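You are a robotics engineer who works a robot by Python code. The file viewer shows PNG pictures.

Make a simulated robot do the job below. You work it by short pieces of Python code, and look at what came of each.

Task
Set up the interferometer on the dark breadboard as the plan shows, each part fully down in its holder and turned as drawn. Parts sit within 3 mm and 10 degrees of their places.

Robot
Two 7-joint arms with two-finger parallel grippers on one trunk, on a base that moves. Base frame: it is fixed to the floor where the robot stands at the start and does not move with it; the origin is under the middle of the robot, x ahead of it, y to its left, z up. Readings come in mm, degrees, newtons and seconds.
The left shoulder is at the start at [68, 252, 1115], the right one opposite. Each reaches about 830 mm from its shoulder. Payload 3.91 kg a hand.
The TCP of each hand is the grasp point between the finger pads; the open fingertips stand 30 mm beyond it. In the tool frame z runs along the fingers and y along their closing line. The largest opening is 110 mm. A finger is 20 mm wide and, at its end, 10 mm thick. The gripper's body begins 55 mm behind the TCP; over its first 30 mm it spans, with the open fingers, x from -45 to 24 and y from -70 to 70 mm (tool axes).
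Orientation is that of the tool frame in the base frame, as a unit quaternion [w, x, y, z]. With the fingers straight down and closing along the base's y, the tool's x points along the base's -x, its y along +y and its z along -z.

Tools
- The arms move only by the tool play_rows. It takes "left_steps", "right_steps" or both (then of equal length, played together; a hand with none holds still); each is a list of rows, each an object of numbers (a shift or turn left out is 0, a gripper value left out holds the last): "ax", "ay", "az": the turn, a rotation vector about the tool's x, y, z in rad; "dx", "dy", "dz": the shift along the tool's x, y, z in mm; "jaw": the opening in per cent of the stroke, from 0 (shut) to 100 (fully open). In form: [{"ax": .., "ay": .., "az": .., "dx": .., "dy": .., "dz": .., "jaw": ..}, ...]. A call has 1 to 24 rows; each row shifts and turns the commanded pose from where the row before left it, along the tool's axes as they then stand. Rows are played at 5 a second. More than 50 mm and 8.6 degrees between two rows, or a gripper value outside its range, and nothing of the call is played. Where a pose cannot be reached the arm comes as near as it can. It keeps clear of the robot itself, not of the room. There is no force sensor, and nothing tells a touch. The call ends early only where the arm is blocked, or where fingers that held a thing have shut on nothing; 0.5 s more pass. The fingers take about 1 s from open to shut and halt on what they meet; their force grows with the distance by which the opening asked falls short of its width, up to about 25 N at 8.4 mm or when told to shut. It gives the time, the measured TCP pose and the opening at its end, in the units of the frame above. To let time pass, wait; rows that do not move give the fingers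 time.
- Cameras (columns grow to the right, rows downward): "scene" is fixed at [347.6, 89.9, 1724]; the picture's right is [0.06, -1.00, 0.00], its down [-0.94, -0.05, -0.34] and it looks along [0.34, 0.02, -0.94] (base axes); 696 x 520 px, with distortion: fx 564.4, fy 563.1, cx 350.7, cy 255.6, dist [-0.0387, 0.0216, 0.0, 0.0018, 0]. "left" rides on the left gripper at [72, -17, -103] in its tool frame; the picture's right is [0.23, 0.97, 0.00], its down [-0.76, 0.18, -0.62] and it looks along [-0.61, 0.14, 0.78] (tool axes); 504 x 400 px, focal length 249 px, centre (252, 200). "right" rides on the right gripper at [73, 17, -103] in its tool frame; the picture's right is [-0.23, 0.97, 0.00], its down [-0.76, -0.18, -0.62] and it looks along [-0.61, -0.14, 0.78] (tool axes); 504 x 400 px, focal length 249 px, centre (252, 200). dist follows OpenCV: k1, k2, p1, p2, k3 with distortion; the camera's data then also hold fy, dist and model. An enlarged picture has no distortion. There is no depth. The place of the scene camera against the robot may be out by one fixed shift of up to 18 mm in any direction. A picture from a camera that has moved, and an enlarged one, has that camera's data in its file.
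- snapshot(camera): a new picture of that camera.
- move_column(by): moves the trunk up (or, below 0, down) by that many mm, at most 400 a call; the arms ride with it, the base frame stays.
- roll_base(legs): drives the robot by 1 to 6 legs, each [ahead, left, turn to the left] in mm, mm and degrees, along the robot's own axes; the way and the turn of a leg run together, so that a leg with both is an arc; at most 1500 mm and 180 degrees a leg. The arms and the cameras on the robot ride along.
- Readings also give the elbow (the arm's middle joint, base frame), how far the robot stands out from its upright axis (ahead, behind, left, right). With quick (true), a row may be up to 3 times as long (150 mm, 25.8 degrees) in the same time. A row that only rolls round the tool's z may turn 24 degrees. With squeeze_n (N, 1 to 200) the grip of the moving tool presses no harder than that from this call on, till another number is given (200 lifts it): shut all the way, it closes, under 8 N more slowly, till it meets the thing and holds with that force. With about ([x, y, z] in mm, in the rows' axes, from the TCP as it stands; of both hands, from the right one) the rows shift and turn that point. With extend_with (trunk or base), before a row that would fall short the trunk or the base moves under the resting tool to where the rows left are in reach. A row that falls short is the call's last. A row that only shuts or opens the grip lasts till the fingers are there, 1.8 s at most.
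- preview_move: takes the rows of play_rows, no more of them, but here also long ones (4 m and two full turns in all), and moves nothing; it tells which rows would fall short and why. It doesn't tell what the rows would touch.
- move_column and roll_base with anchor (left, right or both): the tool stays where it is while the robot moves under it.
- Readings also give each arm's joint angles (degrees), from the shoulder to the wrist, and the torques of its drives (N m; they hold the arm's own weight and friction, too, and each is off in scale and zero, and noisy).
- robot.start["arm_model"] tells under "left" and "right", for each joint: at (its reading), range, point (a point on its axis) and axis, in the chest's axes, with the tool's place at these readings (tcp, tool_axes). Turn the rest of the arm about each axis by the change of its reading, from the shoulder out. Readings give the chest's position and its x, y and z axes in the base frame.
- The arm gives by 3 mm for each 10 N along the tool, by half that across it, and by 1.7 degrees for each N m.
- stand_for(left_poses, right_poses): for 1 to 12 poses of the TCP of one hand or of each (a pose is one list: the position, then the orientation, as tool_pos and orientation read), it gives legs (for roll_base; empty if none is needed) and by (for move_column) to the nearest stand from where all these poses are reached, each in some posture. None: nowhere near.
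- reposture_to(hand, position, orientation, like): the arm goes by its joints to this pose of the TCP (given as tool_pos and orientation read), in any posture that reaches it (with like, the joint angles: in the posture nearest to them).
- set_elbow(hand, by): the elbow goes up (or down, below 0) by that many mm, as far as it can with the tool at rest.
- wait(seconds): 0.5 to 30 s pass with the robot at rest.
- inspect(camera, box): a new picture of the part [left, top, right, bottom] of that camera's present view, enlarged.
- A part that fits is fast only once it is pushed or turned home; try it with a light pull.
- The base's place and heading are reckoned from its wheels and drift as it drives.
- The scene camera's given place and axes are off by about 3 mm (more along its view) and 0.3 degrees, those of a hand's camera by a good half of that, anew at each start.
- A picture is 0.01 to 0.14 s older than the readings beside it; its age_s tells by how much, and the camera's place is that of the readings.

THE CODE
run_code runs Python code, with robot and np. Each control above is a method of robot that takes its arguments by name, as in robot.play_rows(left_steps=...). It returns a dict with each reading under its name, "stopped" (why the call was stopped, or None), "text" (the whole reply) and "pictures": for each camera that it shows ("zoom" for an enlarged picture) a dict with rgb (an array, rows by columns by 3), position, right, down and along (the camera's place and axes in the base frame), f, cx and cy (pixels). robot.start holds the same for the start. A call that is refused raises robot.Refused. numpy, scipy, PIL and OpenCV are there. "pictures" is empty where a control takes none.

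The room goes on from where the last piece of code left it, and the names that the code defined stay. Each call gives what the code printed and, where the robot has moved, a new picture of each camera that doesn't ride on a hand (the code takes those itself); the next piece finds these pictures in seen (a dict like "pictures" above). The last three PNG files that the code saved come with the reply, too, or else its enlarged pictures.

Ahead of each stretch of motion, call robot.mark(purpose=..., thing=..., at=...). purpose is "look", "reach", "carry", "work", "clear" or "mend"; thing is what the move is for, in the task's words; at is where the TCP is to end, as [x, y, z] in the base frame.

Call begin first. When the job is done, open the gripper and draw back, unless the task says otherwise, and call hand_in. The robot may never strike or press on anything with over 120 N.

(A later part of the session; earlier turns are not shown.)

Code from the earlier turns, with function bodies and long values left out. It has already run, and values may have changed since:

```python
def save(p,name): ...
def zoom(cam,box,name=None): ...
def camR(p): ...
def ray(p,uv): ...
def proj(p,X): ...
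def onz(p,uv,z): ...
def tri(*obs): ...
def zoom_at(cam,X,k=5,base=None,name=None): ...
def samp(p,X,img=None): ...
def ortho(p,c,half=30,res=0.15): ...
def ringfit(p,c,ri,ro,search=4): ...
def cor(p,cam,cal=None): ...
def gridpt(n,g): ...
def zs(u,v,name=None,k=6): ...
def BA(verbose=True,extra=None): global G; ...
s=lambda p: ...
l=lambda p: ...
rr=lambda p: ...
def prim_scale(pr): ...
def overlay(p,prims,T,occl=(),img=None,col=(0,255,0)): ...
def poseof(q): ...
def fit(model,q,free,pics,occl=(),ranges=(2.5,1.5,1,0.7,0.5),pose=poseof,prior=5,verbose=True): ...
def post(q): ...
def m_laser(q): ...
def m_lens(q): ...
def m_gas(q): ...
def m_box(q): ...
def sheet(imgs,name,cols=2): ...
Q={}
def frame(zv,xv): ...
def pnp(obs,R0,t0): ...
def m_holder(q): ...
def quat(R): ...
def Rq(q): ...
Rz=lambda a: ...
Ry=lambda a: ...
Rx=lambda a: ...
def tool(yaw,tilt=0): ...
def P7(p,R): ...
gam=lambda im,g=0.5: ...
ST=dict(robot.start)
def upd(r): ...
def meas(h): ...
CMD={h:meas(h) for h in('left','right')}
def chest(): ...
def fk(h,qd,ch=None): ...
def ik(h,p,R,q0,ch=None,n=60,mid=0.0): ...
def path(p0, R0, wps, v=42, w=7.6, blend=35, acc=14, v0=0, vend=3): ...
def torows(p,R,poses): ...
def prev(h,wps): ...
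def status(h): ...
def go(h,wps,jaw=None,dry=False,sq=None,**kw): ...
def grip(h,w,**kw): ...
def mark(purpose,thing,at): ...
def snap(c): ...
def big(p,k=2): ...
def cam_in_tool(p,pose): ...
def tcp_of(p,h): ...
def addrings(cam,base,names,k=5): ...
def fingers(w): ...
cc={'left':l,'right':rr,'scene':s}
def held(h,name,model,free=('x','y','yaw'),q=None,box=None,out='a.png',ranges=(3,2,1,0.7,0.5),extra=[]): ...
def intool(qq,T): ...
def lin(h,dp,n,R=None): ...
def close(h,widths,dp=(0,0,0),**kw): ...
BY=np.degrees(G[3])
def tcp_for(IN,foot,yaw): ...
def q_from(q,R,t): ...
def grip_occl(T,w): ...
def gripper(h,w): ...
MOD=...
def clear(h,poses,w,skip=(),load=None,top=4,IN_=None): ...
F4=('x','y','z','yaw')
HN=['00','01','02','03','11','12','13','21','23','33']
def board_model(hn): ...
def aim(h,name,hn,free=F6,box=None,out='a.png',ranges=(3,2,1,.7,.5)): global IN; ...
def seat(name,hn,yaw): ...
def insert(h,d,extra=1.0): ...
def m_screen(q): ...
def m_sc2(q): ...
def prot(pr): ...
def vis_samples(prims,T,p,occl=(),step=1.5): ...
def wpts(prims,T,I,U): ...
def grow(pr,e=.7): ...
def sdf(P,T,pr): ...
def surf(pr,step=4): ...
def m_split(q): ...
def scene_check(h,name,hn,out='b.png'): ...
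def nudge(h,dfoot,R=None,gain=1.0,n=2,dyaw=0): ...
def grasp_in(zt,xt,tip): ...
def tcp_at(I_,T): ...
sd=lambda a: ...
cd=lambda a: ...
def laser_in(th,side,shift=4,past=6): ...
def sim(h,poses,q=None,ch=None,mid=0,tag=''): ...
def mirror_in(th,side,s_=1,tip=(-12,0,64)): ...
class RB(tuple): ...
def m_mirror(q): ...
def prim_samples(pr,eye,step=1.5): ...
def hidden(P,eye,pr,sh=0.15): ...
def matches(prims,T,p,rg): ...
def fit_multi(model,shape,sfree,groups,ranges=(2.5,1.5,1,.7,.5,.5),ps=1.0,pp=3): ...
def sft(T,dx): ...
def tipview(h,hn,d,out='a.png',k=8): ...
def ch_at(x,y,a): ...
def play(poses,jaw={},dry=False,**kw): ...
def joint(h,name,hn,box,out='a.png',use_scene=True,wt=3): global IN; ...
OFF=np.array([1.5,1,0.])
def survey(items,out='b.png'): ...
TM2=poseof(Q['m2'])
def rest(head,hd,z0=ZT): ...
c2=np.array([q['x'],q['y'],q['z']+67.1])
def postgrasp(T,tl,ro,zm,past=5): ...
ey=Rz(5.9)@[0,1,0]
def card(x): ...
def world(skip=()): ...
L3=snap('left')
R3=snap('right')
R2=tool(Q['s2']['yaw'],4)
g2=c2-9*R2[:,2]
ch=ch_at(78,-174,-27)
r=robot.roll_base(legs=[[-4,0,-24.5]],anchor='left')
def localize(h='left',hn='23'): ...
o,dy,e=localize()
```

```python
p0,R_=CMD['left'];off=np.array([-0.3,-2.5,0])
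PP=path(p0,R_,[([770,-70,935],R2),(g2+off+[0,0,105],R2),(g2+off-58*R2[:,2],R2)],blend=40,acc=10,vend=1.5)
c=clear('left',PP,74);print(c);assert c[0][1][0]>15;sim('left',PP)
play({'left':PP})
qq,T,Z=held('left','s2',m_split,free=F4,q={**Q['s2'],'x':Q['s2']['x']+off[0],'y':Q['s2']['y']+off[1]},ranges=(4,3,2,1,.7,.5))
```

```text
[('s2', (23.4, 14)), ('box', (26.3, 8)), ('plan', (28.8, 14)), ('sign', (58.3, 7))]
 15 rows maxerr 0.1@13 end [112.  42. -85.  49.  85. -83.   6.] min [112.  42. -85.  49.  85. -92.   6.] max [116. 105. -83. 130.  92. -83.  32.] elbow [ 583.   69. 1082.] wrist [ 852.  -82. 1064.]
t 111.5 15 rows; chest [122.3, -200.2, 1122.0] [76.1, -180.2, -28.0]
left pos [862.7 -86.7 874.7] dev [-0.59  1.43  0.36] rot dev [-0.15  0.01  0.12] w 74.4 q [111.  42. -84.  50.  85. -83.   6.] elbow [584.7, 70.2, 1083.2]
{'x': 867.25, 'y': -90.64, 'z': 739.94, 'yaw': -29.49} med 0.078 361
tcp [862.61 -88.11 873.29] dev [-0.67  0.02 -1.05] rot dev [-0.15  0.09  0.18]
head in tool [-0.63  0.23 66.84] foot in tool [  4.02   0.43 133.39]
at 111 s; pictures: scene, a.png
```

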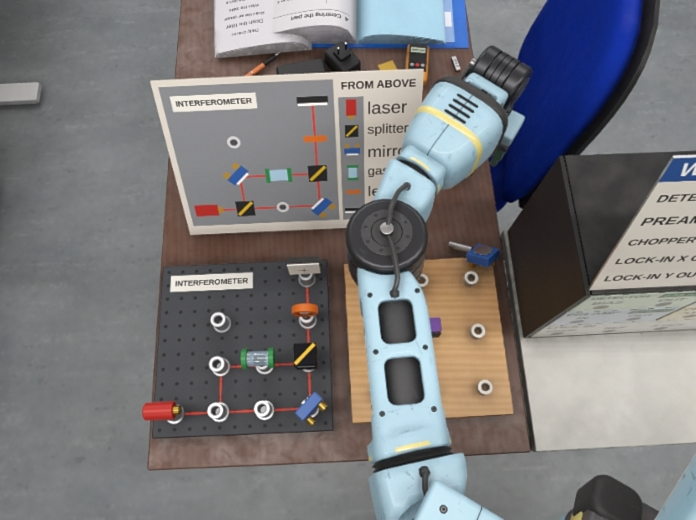

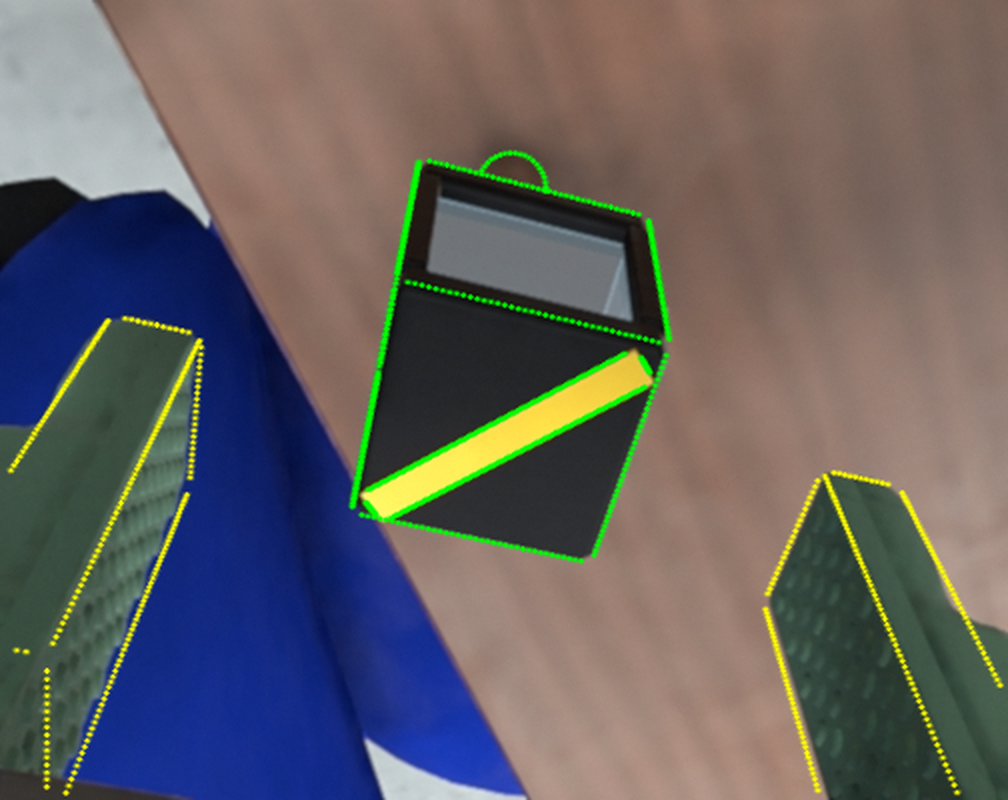

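```python
Rg=Rz(-0.5)@R2
go('left',[(CMD['left'][0]+R2@[-0.4,0.1,58],Rg)],v=11,acc=4,vend=1.5)
qq,T,Z=held('left','s2',m_split,free=F4,q=qq,box=[140,50,370,232])
hd=intool(qq,T)[1]+intool(qq,T)[0]@[0,0,67]
```

```text
t 113.7 9 rows; chest [122.3, -200.2, 1122.0] [76.1, -180.2, -28.0]
left pos [866.3 -89.5 817.8] dev [-0.92  0.7   1.29] rot dev [-0.25  0.04  0.26] w 74.4 q [106.  39. -83.  43.  84. -78.   2.] elbow [582.5, 53.3, 1056.9]
{'x': 867.2, 'y': -91.18, 'z': 740.65, 'yaw': -29.56} med 0.045 299
tcp [866.67 -90.75 816.85] dev [-0.55 -0.55  0.34] rot dev [-0.34  0.18  0.22]
head in tool [-0.01 -0.04  9.52] foot in tool [ 4.66  0.41 76.06]
at 114 s; pictures: scene, a.png
```

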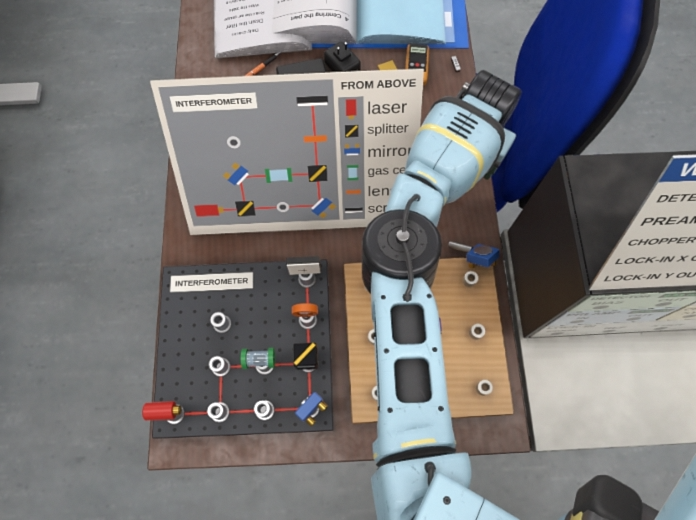

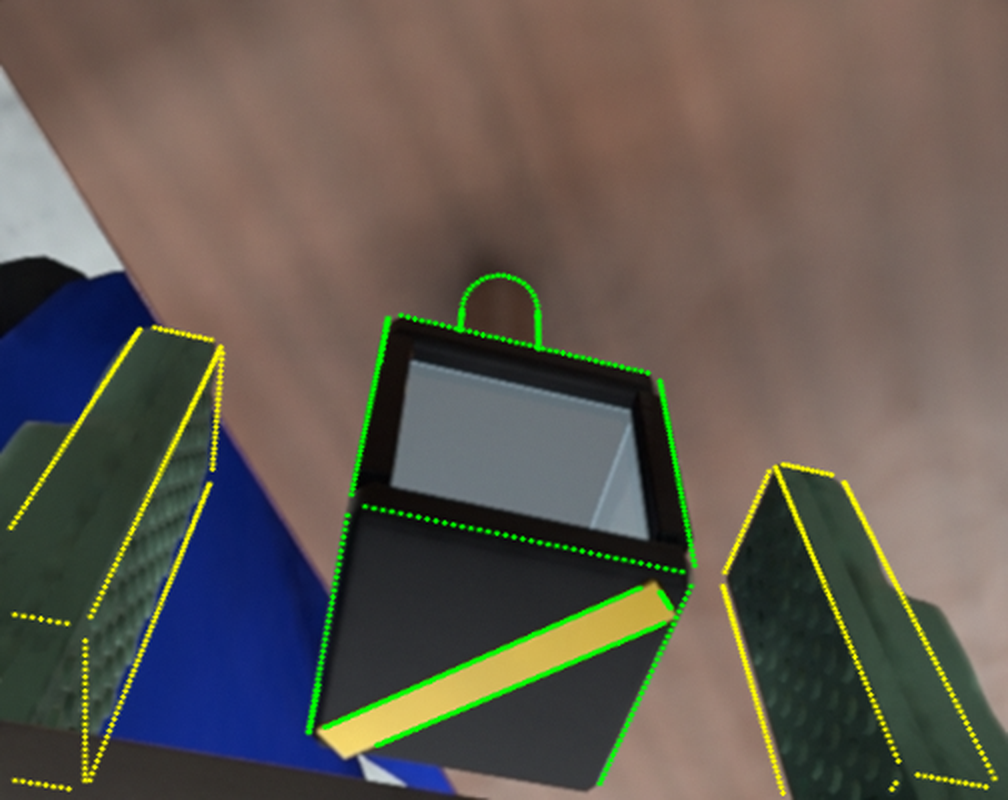

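```python
close('left',[46,38,25])
qq,T,Z=held('left','s2',m_split,free=F4,q=qq,box=[140,50,370,232],ranges=(1.5,1,.7,.5));IN=intool(qq,T)
assert 33<ST['left_gripper_width']<38
p0,R_=CMD['left'];mark('carry','splitter',tcp_for(IN,gridpt('01',G)-[0,0,31.2],BY)[0])
PP=path(p0,R_,[(p0+[-5,0,80],R_),([770,-50,955],R_),([670,0,965],Rz(8)@R_)],blend=40,acc=11,vend=6)
c=clear('left',PP[1:],36,load='s2');print(c);assert c[0][1][0]>12
play({'left':PP})
r=robot.roll_base(legs=[[-3,0,16.5]]);upd(r);print(r['text'])
CMD['left']=meas('left');CMD['right']=meas('right')
```

```text
t 115.2 None
left pos [866.2 -89.3 817.7] dev [-1.02  0.9   1.19] rot dev [-0.25  0.04  0.26] w 35.6 q [106.  39. -83.  43.  84. -78.   2.] elbow [582.5, 53.3, 1056.9]
{'x': 867.05, 'y': -91.36, 'z': 740.71, 'yaw': -29.77} med 0.038 257
tcp [866.57 -90.65 816.75] dev [-0.65 -0.45  0.24] rot dev [-0.33  0.18  0.2 ]
head in tool [-0.11 -0.32  9.36] foot in tool [ 4.55  0.12 75.9 ]
[('table', (21.2, 0)), ('plan', (28.8, 2)), ('box', (38.1, 5)), ('white', (53.0, 0))]
t 118.1 12 rows; chest [123.3, -199.4, 1121.7] [76.1, -180.2, -28.0]
left pos [670.3  -1.5 964. ] dev [ 0.3 -1.5 -1. ] rot dev [-0.17  0.07  0.24] w 35.6 q [117.  79. -80. 113.  90. -94.  40.] elbow [487.0, 256.7, 1114.3]
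t: 119.5
left_tool_pos: [592.2, 160.4, 963.8]
left_orientation: [0.035, 0.043, 0.998, -0.002]
left_gripper_width: 35.6
left_joint angles: [116.7, 79.3, -80.1, 112.8, 90.2, -94.1, 39.7]
left_joint torques: [12.29, -0.22, 9.79, -0.29, -0.08, 0.09, 0.03]
left_elbow: [342.6, 358.1, 1112.9]
right_tool_pos: [294.5, -655.3, 998.7]
right_orientation: [-0.001, -0.451, 0.892, 0.0]
right_gripper_width: 110.0
right_joint angles: [111.3, 97.8, -66.8, 133.4, 101.7, -100.8, -28.0]
right_joint torques: [4.73, 2.29, 7.31, -0.7, -0.12, 0.09, -0.01]
right_elbow: [12.6, -757.7, 1123.9]
trunk travel left (down, up): [-376.0, 138.0]
robot x, y, heading: [74.6, -176.1, -11.5]
stands out: [486.0, 299.0, 641.0, 655.0]
chest position: [124.4, -184.8, 1120.5]
chest axes: [[0.8587, -0.1711, -0.483], [0.1955, 0.9807, 0.0], [0.4737, -0.0944, 0.8756]]
at 120 s; pictures: scene, a.png
```

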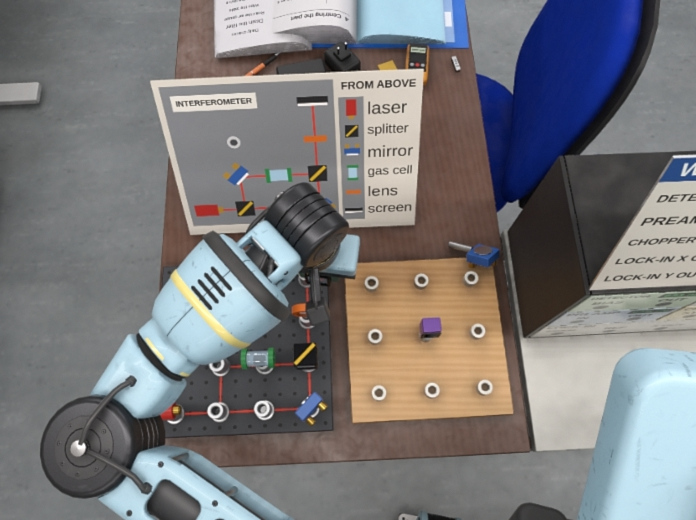

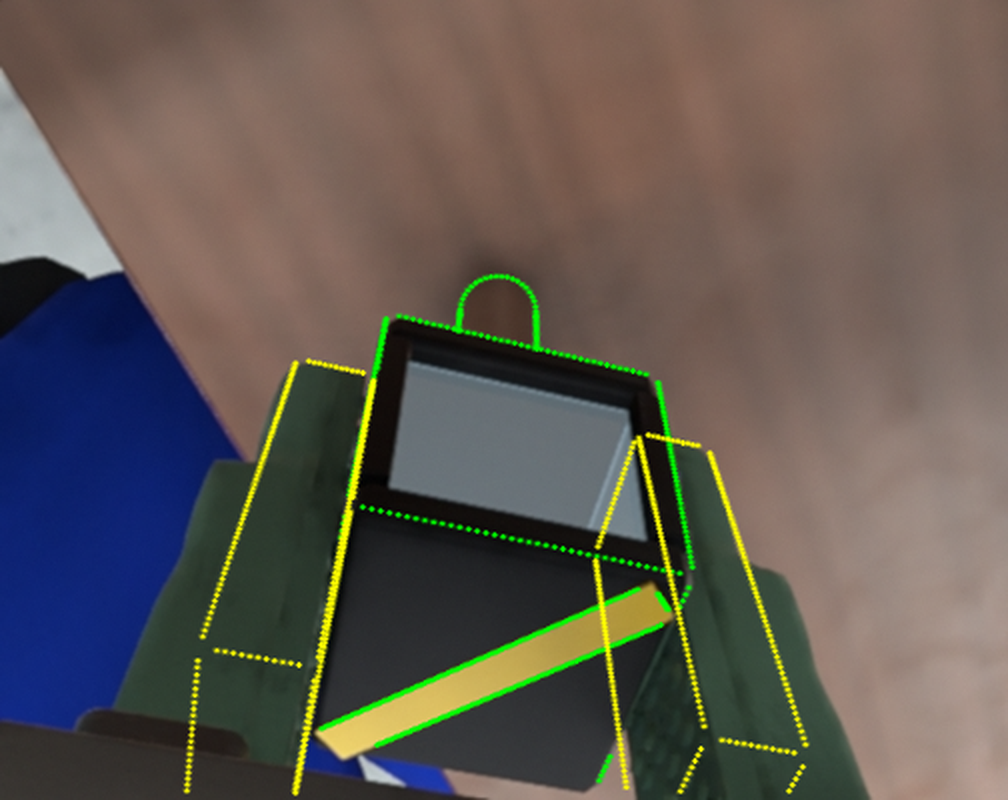

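```python
T=meas('left');Q['s2']=q_from(Q['s2'],T[1]@IN[0],T[0]+T[1]@IN[1])
o,dy,e=localize();print(o,dy,e)
OFF=np.array([o[0],o[1],0])+np.radians(dy)*0.5*np.cross([0,0,1],gridpt('01',G)-gridpt('23',G));print(OFF)
assert np.linalg.norm(OFF)<8
ph,Rh=tcp_for(IN,gridpt('01',G)+OFF+[0,0,8],BY+dy/2);p0,R_=CMD['left']
PP=path(p0,R_,[([ph[0],ph[1],952],Rh),(ph,Rh)],blend=25,acc=11,vend=1.5)
c=clear('left',PP,36,load='s2');print(c,clear('left',[(ph-[0,0,39],Rh)],48,skip=['s2']));assert c[1][1][0]>12;sim('left',PP+[(ph-[0,0,39],Rh)])
play({'left':PP})
d,R=aim('left','s2','01',box=[140,45,370,227],free=F4,ranges=(5,3,2,1,.7,.5));tipview('left','01',d,'b.png');
```

```text
{'x': 563.66, 'y': 187.71, 'yaw': 5.42} med 0.145 558
[ 0.2  -1.21  0.  ] -0.25599218384120714 [ 0.47 -0.71 -0.88]
[ 0.5  -0.84  0.  ]
[('01', (8.0, 12)), ('laser', (22.6, 12)), ('lens', (39.5, 2)), ('gas', (39.6, 5))] [('laser', (3.5, 0)), ('01', (18.3, 0)), ('02', (31.7, 0)), ('00', (32.8, 0))]
 14 rows maxerr 0.1@12 end [ 115.  123. -105.  127.   79.  -70.   23.] min [ 115.   80. -105.  114.   79.  -94.   21.] max [117. 125. -80. 129.  93. -70.  40.] elbow [  96.  379. 1115.] wrist [ 386.  323. 1024.]
t 122.4 13 rows; chest [124.3, -184.5, 1120.2] [74.5, -176.0, -11.4]
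left pos [398.1 322.5 874.7] dev [-0.96 -0.3   1.02] rot dev [-0.06  0.01  0.13] w 35.6 q [114. 125. -97. 129.  84. -76.  22.] elbow [86.9, 375.9, 1118.2]
foot in tool [ 4.56  0.19 75.9 ] was [ 4.55  0.12 75.9 ]
{'x': 401.38, 'y': 323.19, 'z': 790.43, 'yaw': 5.37} med 0.134 1060
2 pics; holder - foot [ 1.65  1.86 -8.97] tilt [-0.01  0.08] yaw on board 0.4
by readings [ 0.5   1.16 -9.02]
at 122 s; pictures: scene, a.png, b.png
```

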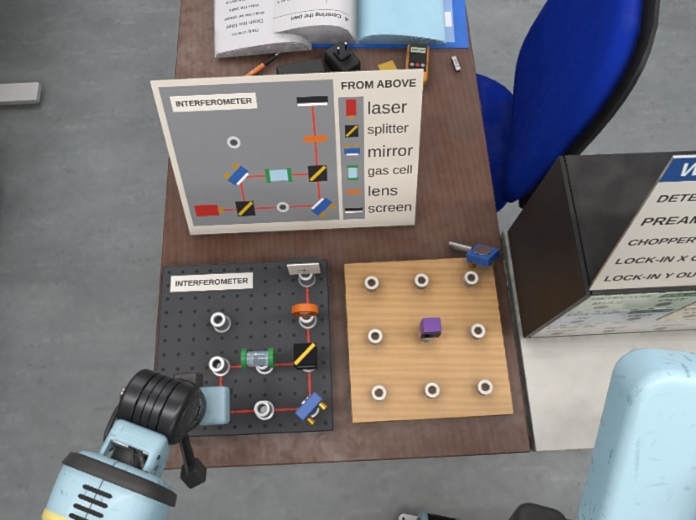

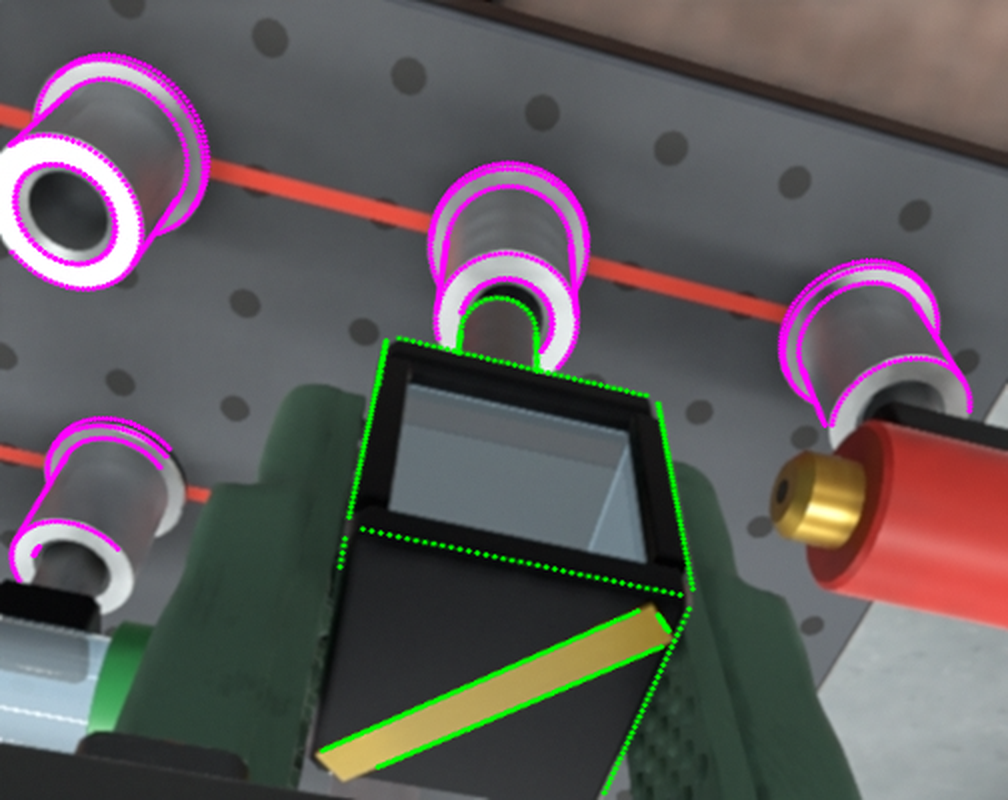

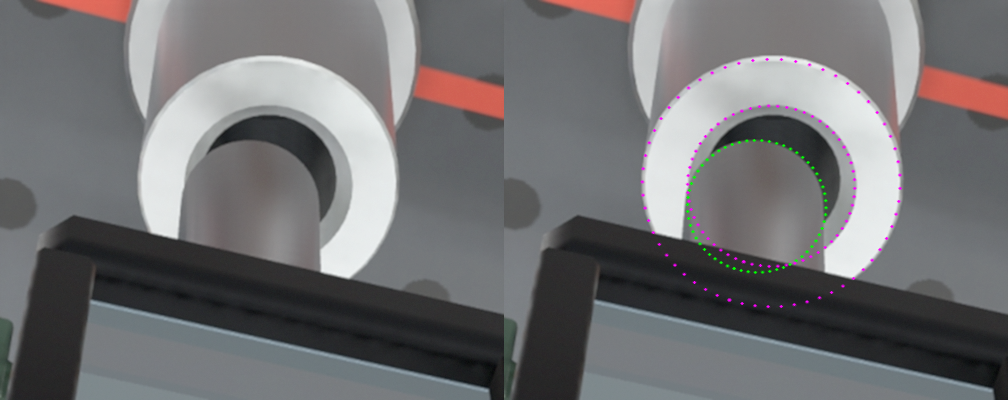

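```python
nudge('left',[1.3,1.7,-5.3])
d,R=aim('left','s2','01',box=[140,45,370,227],free=None)
if np.hypot(*d[:2])<1.3:
    insert('left',d+[0,0.25,0]);d,R=aim('left','s2','01',box=[140,45,370,227],free=F4)
```

```text
t 123.2 2 rows; chest [124.3, -184.6, 1120.2] [74.6, -176.0, -11.4]
left pos [399.5 324.6 868.6] dev [-0.86  0.1   0.22] rot dev [-0.06  0.01  0.13] w 35.6 q [114. 124. -98. 128.  84. -75.  22.] elbow [88.0, 377.2, 1123.3]
foot in tool [ 4.56  0.19 75.9 ] was [ 4.56  0.19 75.9 ]
{'x': 400.63, 'y': 323.38, 'z': 789.34, 'yaw': 5.35} med 0.141 1024
2 pics; holder - foot [ 0.37 -0.05 -3.12] tilt [0.09 0.11] yaw on board 0.4
by readings [-0.9  -0.94 -2.92]
torques before [-1.53, 1.29, 8.86, 0.77, -0.06, 0.18, 0.03]
t 124.8 7 rows; chest [123.5, -185.3, 1122.5] [74.5, -176.0, -11.4]
left pos [400.4 323.9 836.8] dev [-0.23 -0.74  3.73] rot dev [0.04 0.24 0.02] w 35.6 q [ 114.  122. -105.  126.   80.  -70.   23.] elbow [98.1, 381.3, 1119.4]
torques after [-1.36, -0.58, 7.89, 0.33, -0.38, 1.06, 0.08]
foot in tool [ 4.44  0.16 75.94] was [ 4.56  0.19 75.9 ]
{'x': 401.53, 'y': 322.3, 'z': 789.19, 'yaw': 5.38} med 0.148 755
2 pics; holder - foot [-0.02 -0.01 30.24] tilt [0.15 0.09] yaw on board 0.5
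by readings [-1.62 -0.36 28.92]
at 125 s; pictures: scene, a.png
```

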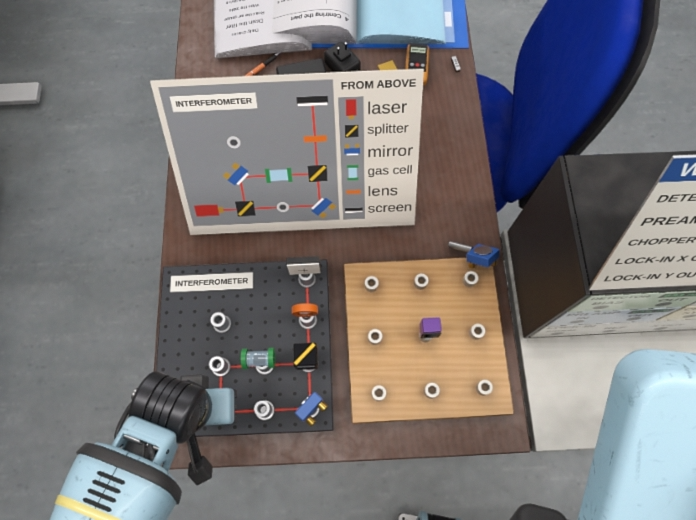

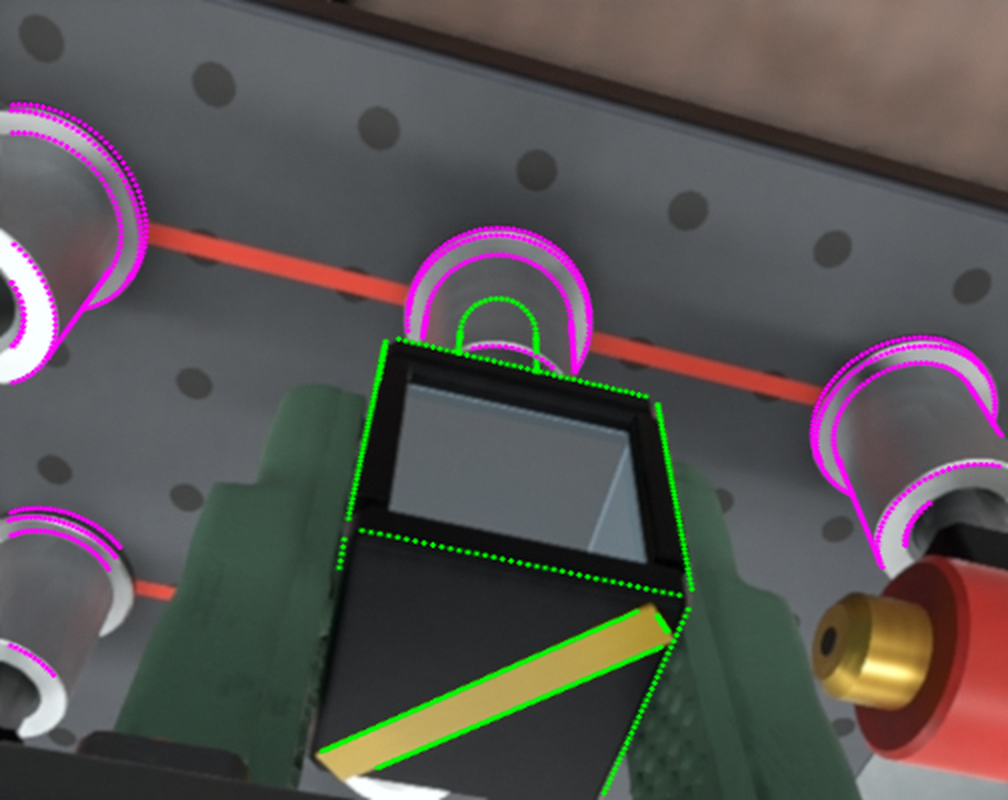

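```python
seat('s2','01',0)
mark('clear','splitter',CMD['left'][0]+[0,0,70])
close('left',[41,47],dp=(0,-0.8,1))
qq,T,Z=held('left','s2',m_split,free=F4,q={**Q['s2'],'x':401.5,'y':322.3},box=[140,45,370,227],out='b.png')
gp,Rp=postgrasp(TM2,10,-12,24,5.5);IP=(Rp.T@TM2[0],Rp.T@(TM2[1]-gp));off=np.array([0,-1.5,0])
p0,R_=CMD['left']
PP=path(p0,R_,[(p0+[0,0,85],R_),(gp+[-25,60,150],Rp),(gp+off+[0,0,70],Rp),(gp+off+[0,0,28],Rp)],blend=28,acc=10,vend=1.5,w=8.4,v=46)
c=clear('left',PP[:4],47);c1=clear('left',PP[4:],47);print(len(PP),c,c1);sim('left',PP+[(gp,Rp)]);assert c1[0][1][0]>10
mark('reach','mirror',gp)
play({'left':PP},{'left':(26,.4,.8)})
qq,T,Z=held('left','m2',m_mirror,free=('x','y','z'),box=[160,50,344,196])
print('pose err in tool',intool(qq,T)[1]-IP[1],'world',T[1]@(intool(qq,T)[1]-IP[1]))
```

```text
t 125.6 None
left pos [401.6 324.7 835.3] dev [0.97 0.86 1.23] rot dev [0.04 0.24 0.02] w 46.7 q [ 114.  122. -105.  126.   79.  -70.   23.] elbow [98.1, 381.3, 1119.4]
{'x': 401.4, 'y': 322.7, 'z': 760.04, 'yaw': 0.19} med 0.069 273
tcp [401.08 323.44 835.23] dev [ 0.46 -0.41  1.17] rot dev [-0.12  0.2   0.04]
head in tool [ 0.32 -0.69  8.49] foot in tool [ 4.74 -0.14 75.05]
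26 [('laser', (3.7, 0)), ('s2', (5.5, 0)), ('01', (22.6, 0)), ('00', (35.0, 0))] [('m2', (9.6, 21)), ('box', (20.8, 21)), ('t22', (25.9, 21)), ('tray', (27.7, 21))]
 27 rows maxerr 0.1@24 end [105.  23. -91.  49.  96. -86. -82.] min [ 105.   23. -104.   49.   80.  -98.  -82.] max [117. 125. -87. 129. 102. -70.  23.] elbow [ 513.   97. 1035.] wrist [765. -65. 963.]
Traceback (most recent call last):
  File "code99", line 9, in <module>
    c=clear('left',PP[:4],47);c1=clear('left',PP[4:],47);print(len(PP),c,c1);sim('left',PP+[(gp,Rp)]);assert c1[0][1][0]>10
                                                                                                             ^^^^^^^^^^^^^^
AssertionError
at 126 s; pictures: scene, b.png
```

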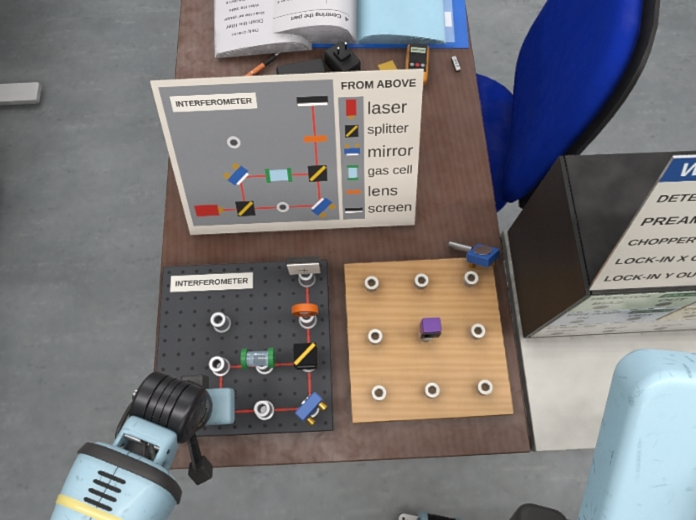

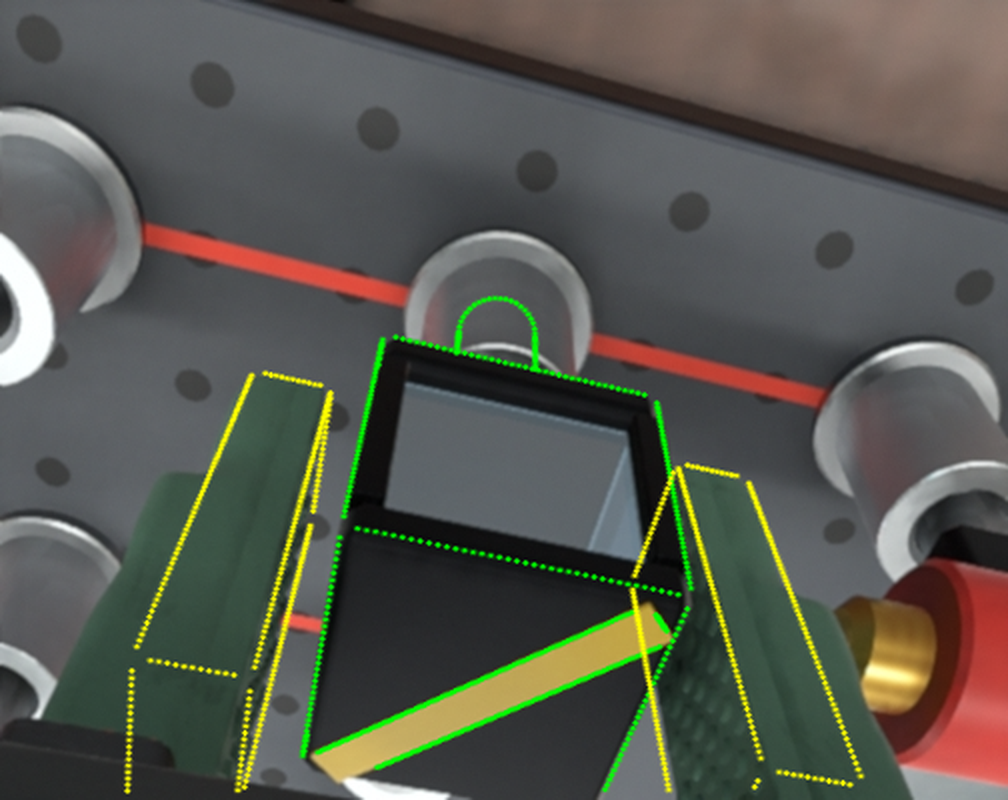

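```python
hv=gp+off+[2,4,33]
PP=path(p0,R_,[(p0+[0,-0.5,80],R_),(gp+[-35,75,135],Rz(18)@Rp),(hv+[0,0,32],Rp),(hv,Rp)],blend=28,acc=11,vend=1.8,w=8.5,v=47)
c=clear('left',PP[:4],47);c1=clear('left',PP[4:],47);print(len(PP),c,c1);assert c1[0][1][0]>10
mark('reach','mirror',gp)
play({'left':PP},{'left':(25,.4,.8)})
qq,T,Z=held('left','m2',m_mirror,free=('x','y','z'),box=[160,50,344,196])
print('pose err in tool',intool(qq,T)[1]-IP[1],'world',T[1]@(intool(qq,T)[1]-IP[1]))
survey([('laser','00'),('s2','01')],'b.png')
```

```text
23 [('laser', (3.9, 0)), ('s2', (5.6, 0)), ('01', (23.0, 0)), ('00', (35.2, 0))] [('m2', (14.0, 18)), ('box', (25.2, 17)), ('t22', (32.1, 18)), ('tray', (33.1, 18))]
t 130.7 23 rows; chest [124.8, -184.2, 1121.9] [74.6, -176.0, -11.4]
left pos [724.1 -74.5 813.3] dev [3.89 1.44 0.86] rot dev [-0.09  0.09  0.2 ] w 25.2 q [109.  24. -92.  52.  99. -88. -81.] elbow [516.3, 108.6, 1054.0]
{'x': 722.56, 'y': -60.09, 'z': 745.7} med 0.153 136
tcp [723.32 -73.96 813.74] dev [3.11 1.98 1.3 ] rot dev [-0.06 -0.02  0.16]
head in tool [-39.85   4.85  43.97] foot in tool [23.99  4.98 64.98]
pose err in tool [ 1.2   4.98 32.95] world [ -3.32  -3.71 -32.97]
laser 00 dz 0.3 yaw 0.2 | dxy [-0.17  0.15]
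s2 01 dz 0.2 yaw 0.1 | dxy [ 0.41 -0.27]
at 131 s; pictures: scene, a.png, b.png
```

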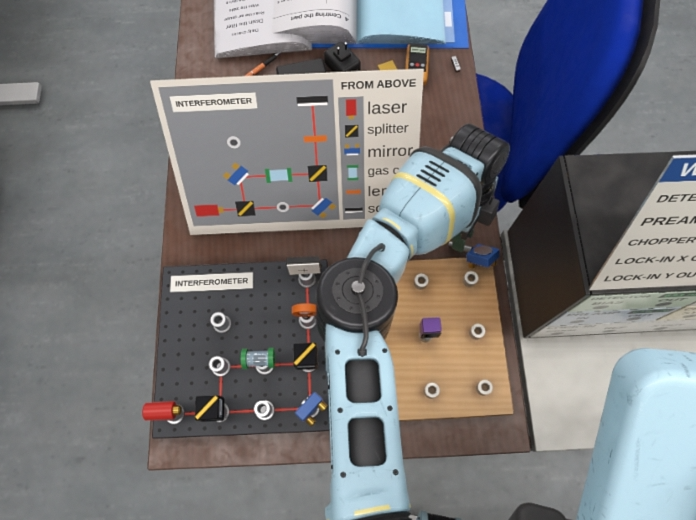

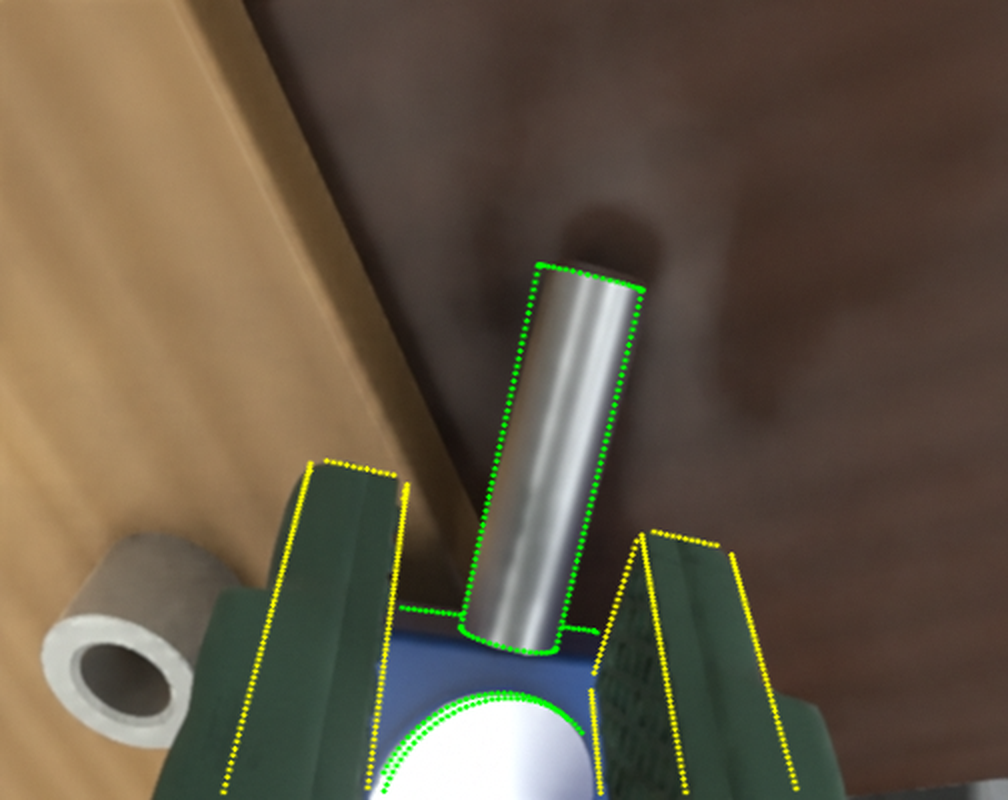

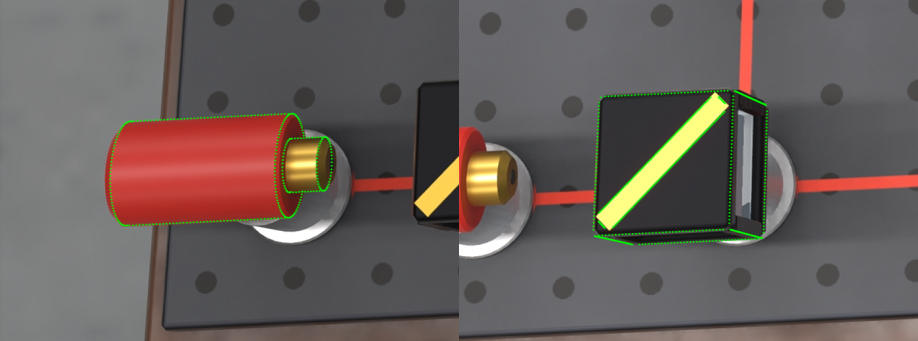

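```python
go('left',[(CMD['left'][0]+[-0.3,-2.8,-21.5],Rp)],v=10,acc=5,vend=1.5)
qq,T,Z=held('left','m2',m_mirror,free=('x','y','z'),q=qq,box=[160,50,344,196],out='b.png')
e=intool(qq,T)[1]-IP[1];print('pose err in tool',e,ST['left_joint torques'])
assert abs(e[1])<3.5 and abs(e[0])<4
play({'left':lin('left',Rp@(e+[0.3,0.8,-0.8]),3)},{'left':(22,0.5,0.5)})
qq,T,Z=held('left','m2',m_mirror,free=('x','y','z'),q=qq,box=[160,50,344,196])
e=intool(qq,T)[1]-IP[1];print('pose err in tool',e,ST['left_joint torques'])
```

```text
t 132.2 5 rows; chest [124.7, -184.2, 1121.9] [74.5, -176.0, -11.4]
left pos [720.1 -77.  793.1] dev [0.19 1.74 2.16] rot dev [-0.09  0.09  0.2 ] w 25.2 q [107.  23. -92.  50.  98. -87. -82.] elbow [514.3, 99.7, 1043.6]
{'x': 723.45, 'y': -60.96, 'z': 744.4} med 0.134 117
tcp [721.9  -78.12 791.2 ] dev [1.99 0.62 0.27] rot dev [-0.08  0.02  0.2 ]
head in tool [-39.73   1.35  22.67] foot in tool [24.12  1.52 43.63]
pose err in tool [ 1.33  1.52 11.59] [23.09, -0.18, 7.14, 0.54, 0.08, -0.01, 0.09]
t 133.0 3 rows; chest [124.8, -184.2, 1121.9] [74.6, -176.0, -11.4]
left pos [720.2 -78.7 780.5] dev [0.23 0.5  0.71] rot dev [-0.07  0.08  0.3 ] w 22.0 q [106.  23. -92.  49.  97. -86. -82.] elbow [513.1, 96.6, 1039.3]
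{'x': 721.99, 'y': -60.51, 'z': 744.83} med 0.207 95
tcp [720.17 -77.67 780.31] dev [0.21 1.53 0.52] rot dev [-0.11  0.1   0.19]
head in tool [-41.65  -0.49  11.71] foot in tool [22.22 -0.31 32.59]
pose err in tool [-0.57 -0.31  0.56] [22.88, -0.27, 6.8, 0.65, 0.15, -0.05, -0.01]
at 133 s; pictures: scene, b.png, a.png
```

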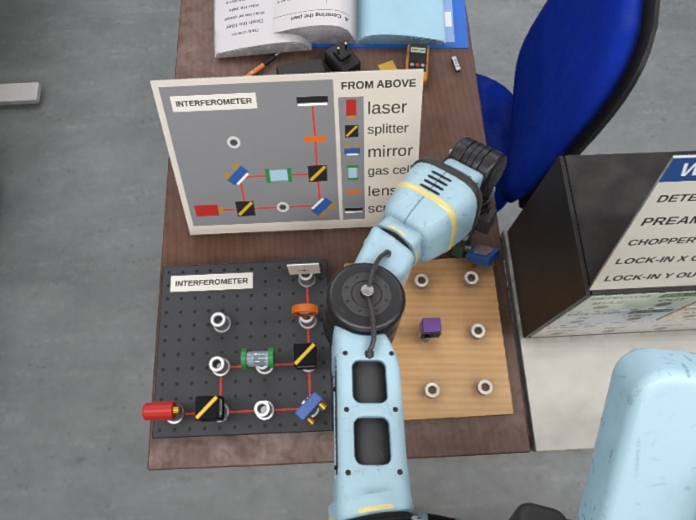

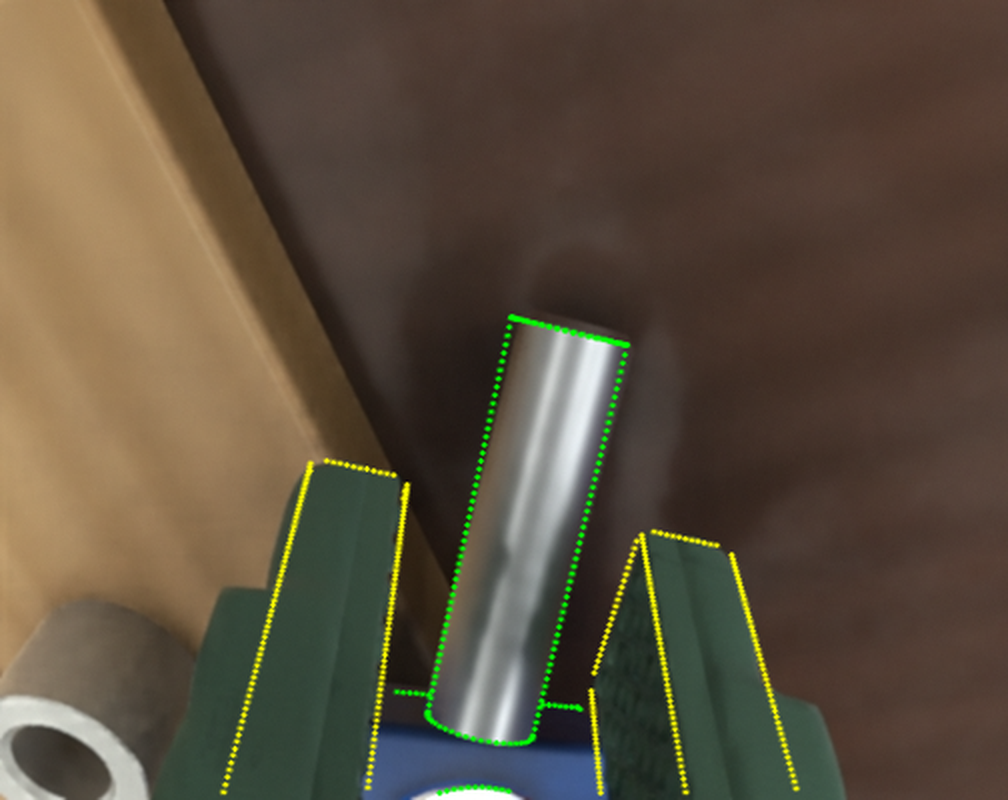

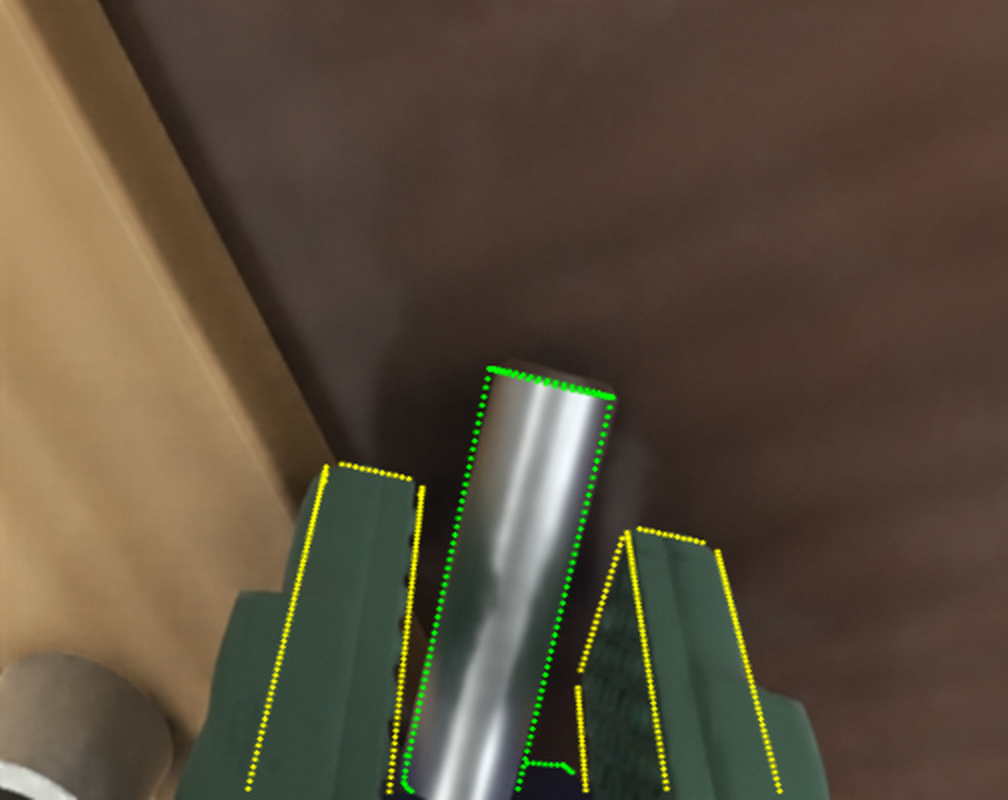

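```python
close('left',[16,0],dp=Rp@[-0.3,0,1.4])
def snapm(u,v): return zs(u,v,None,7)
A=snapm(470,252);Za=zoom('left',[170,90,330,217]);pg=CMD['left'][0].copy();zg=meas('left')[0][2]
Tr=(TM2[0],TM2[1]+165*ey);mark('carry','mirror',pg+165*ey)
go('left',[(pg+[0,4,20],Rp)],v=12,acc=8,vend=5)
B=snapm(470,252);Zb=zoom('left',[170,90,330,217])
sheet([A['rgb'],B['rgb'],Za['rgb'],Zb['rgb']],'a.png')
```

```text
t 133.7 None
left pos [720.6 -78.1 779.4] dev [1.12 1.45 0.91] rot dev [-0.09  0.09  0.2 ] w 11.9 q [105.  22. -92.  48.  97. -86. -83.] elbow [513.1, 94.6, 1034.8]
t 134.7 3 rows; chest [124.8, -184.3, 1121.9] [74.6, -176.0, -11.4]
left pos [720.2 -74.9 798.7] dev [0.72 0.65 0.21] rot dev [-0.03 -0.01  0.2 ] w 11.9 q [107.  24. -91.  52.  97. -87. -81.] elbow [513.9, 104.6, 1047.3]
at 135 s; pictures: scene, a.png
```

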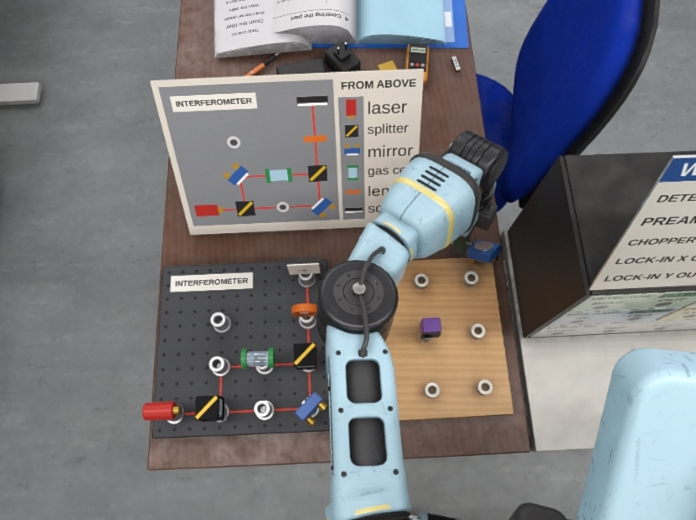

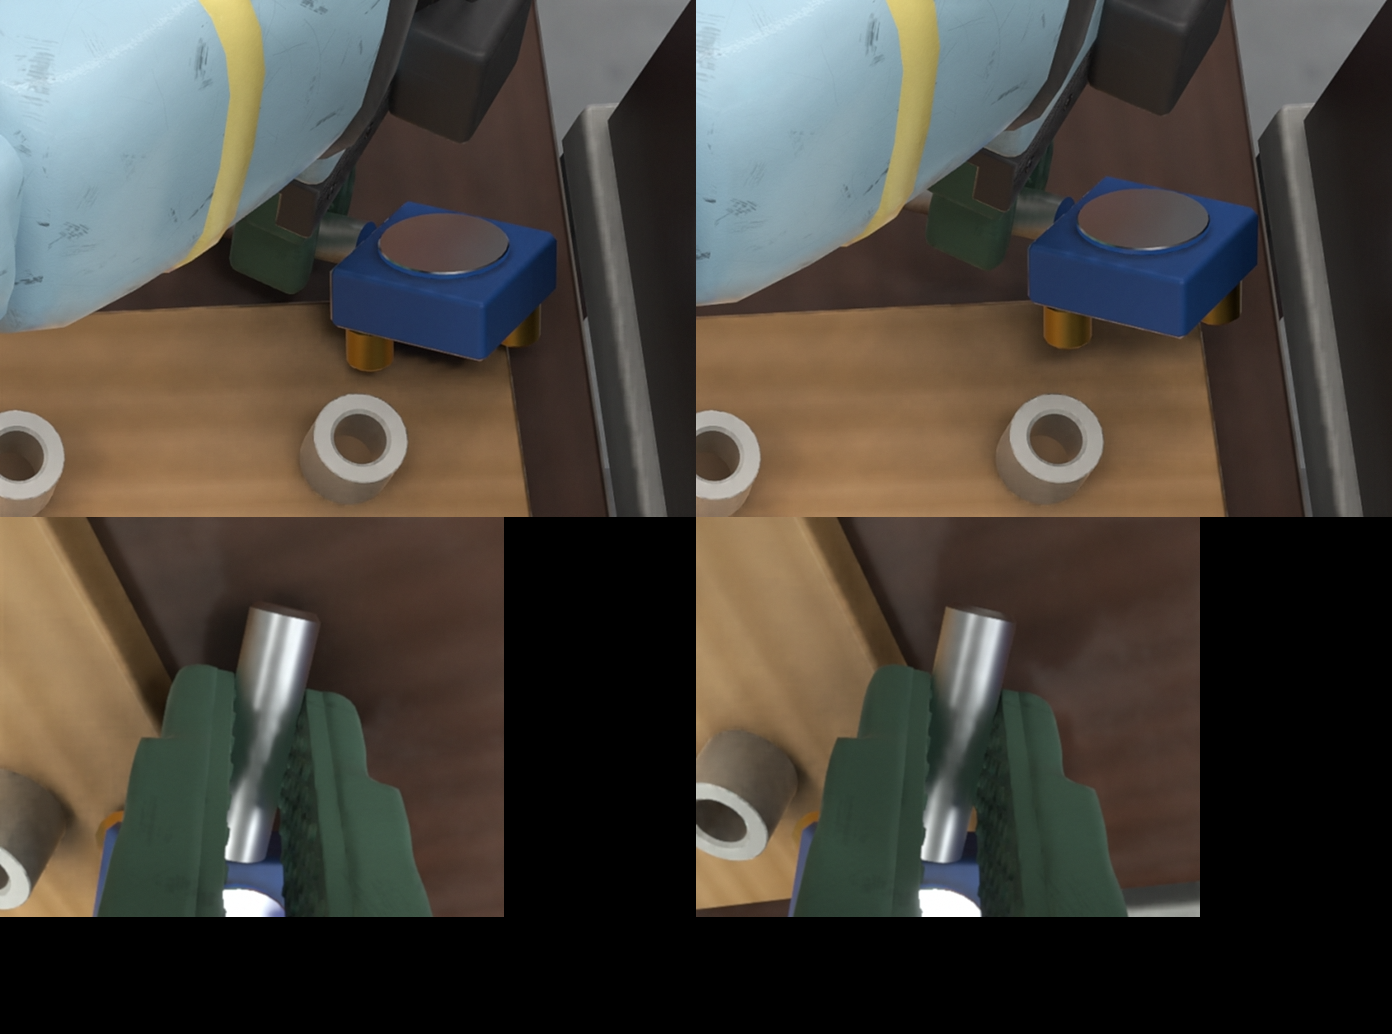

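```python
ey2=Rz(5.6)@[0,1,0];tg=pg+163*ey2+[-0.5,0,0];p0=CMD['left'][0]
PP=path(p0,Rp,[(tg+[0,0,24],Rp),(tg+[0,0,4],Rp)],v=28,acc=8,blend=12,vend=1.5)
c=clear('left',PP,13,load='m2',IN_=IP,top=6);print(c);assert dict(c).get('plan',(99,))[0]>5 and c[0][1][0]>0.5
play({'left':PP})
B=snapm(385,255);Zb=zoom('left',[130,60,370,250])
sheet([B['rgb'],Zb['rgb']],'a.png');print(ST['left_joint torques'])
```

```text
[('table', (2.4, 10)), ('tray', (2.9, 10)), ('plan', (6.8, 10)), ('t22', (13.0, 0)), ('t21', (14.3, 4)), ('t20', (16.0, 10))]
t 137.1 11 rows; chest [124.5, -185.2, 1123.6] [74.6, -176.0, -11.4]
left pos [702.9  83.2 784.1] dev [-0.18  0.53  1.61] rot dev [-0.03 -0.01  0.2 ] w 11.9 q [105.  44. -92.  62.  97. -85. -91.] elbow [480.1, 215.9, 1048.6]
[21.09, 2.48, 8.27, 0.9, 0.15, -0.15, 0.07]
at 137 s; pictures: scene, a.png
```

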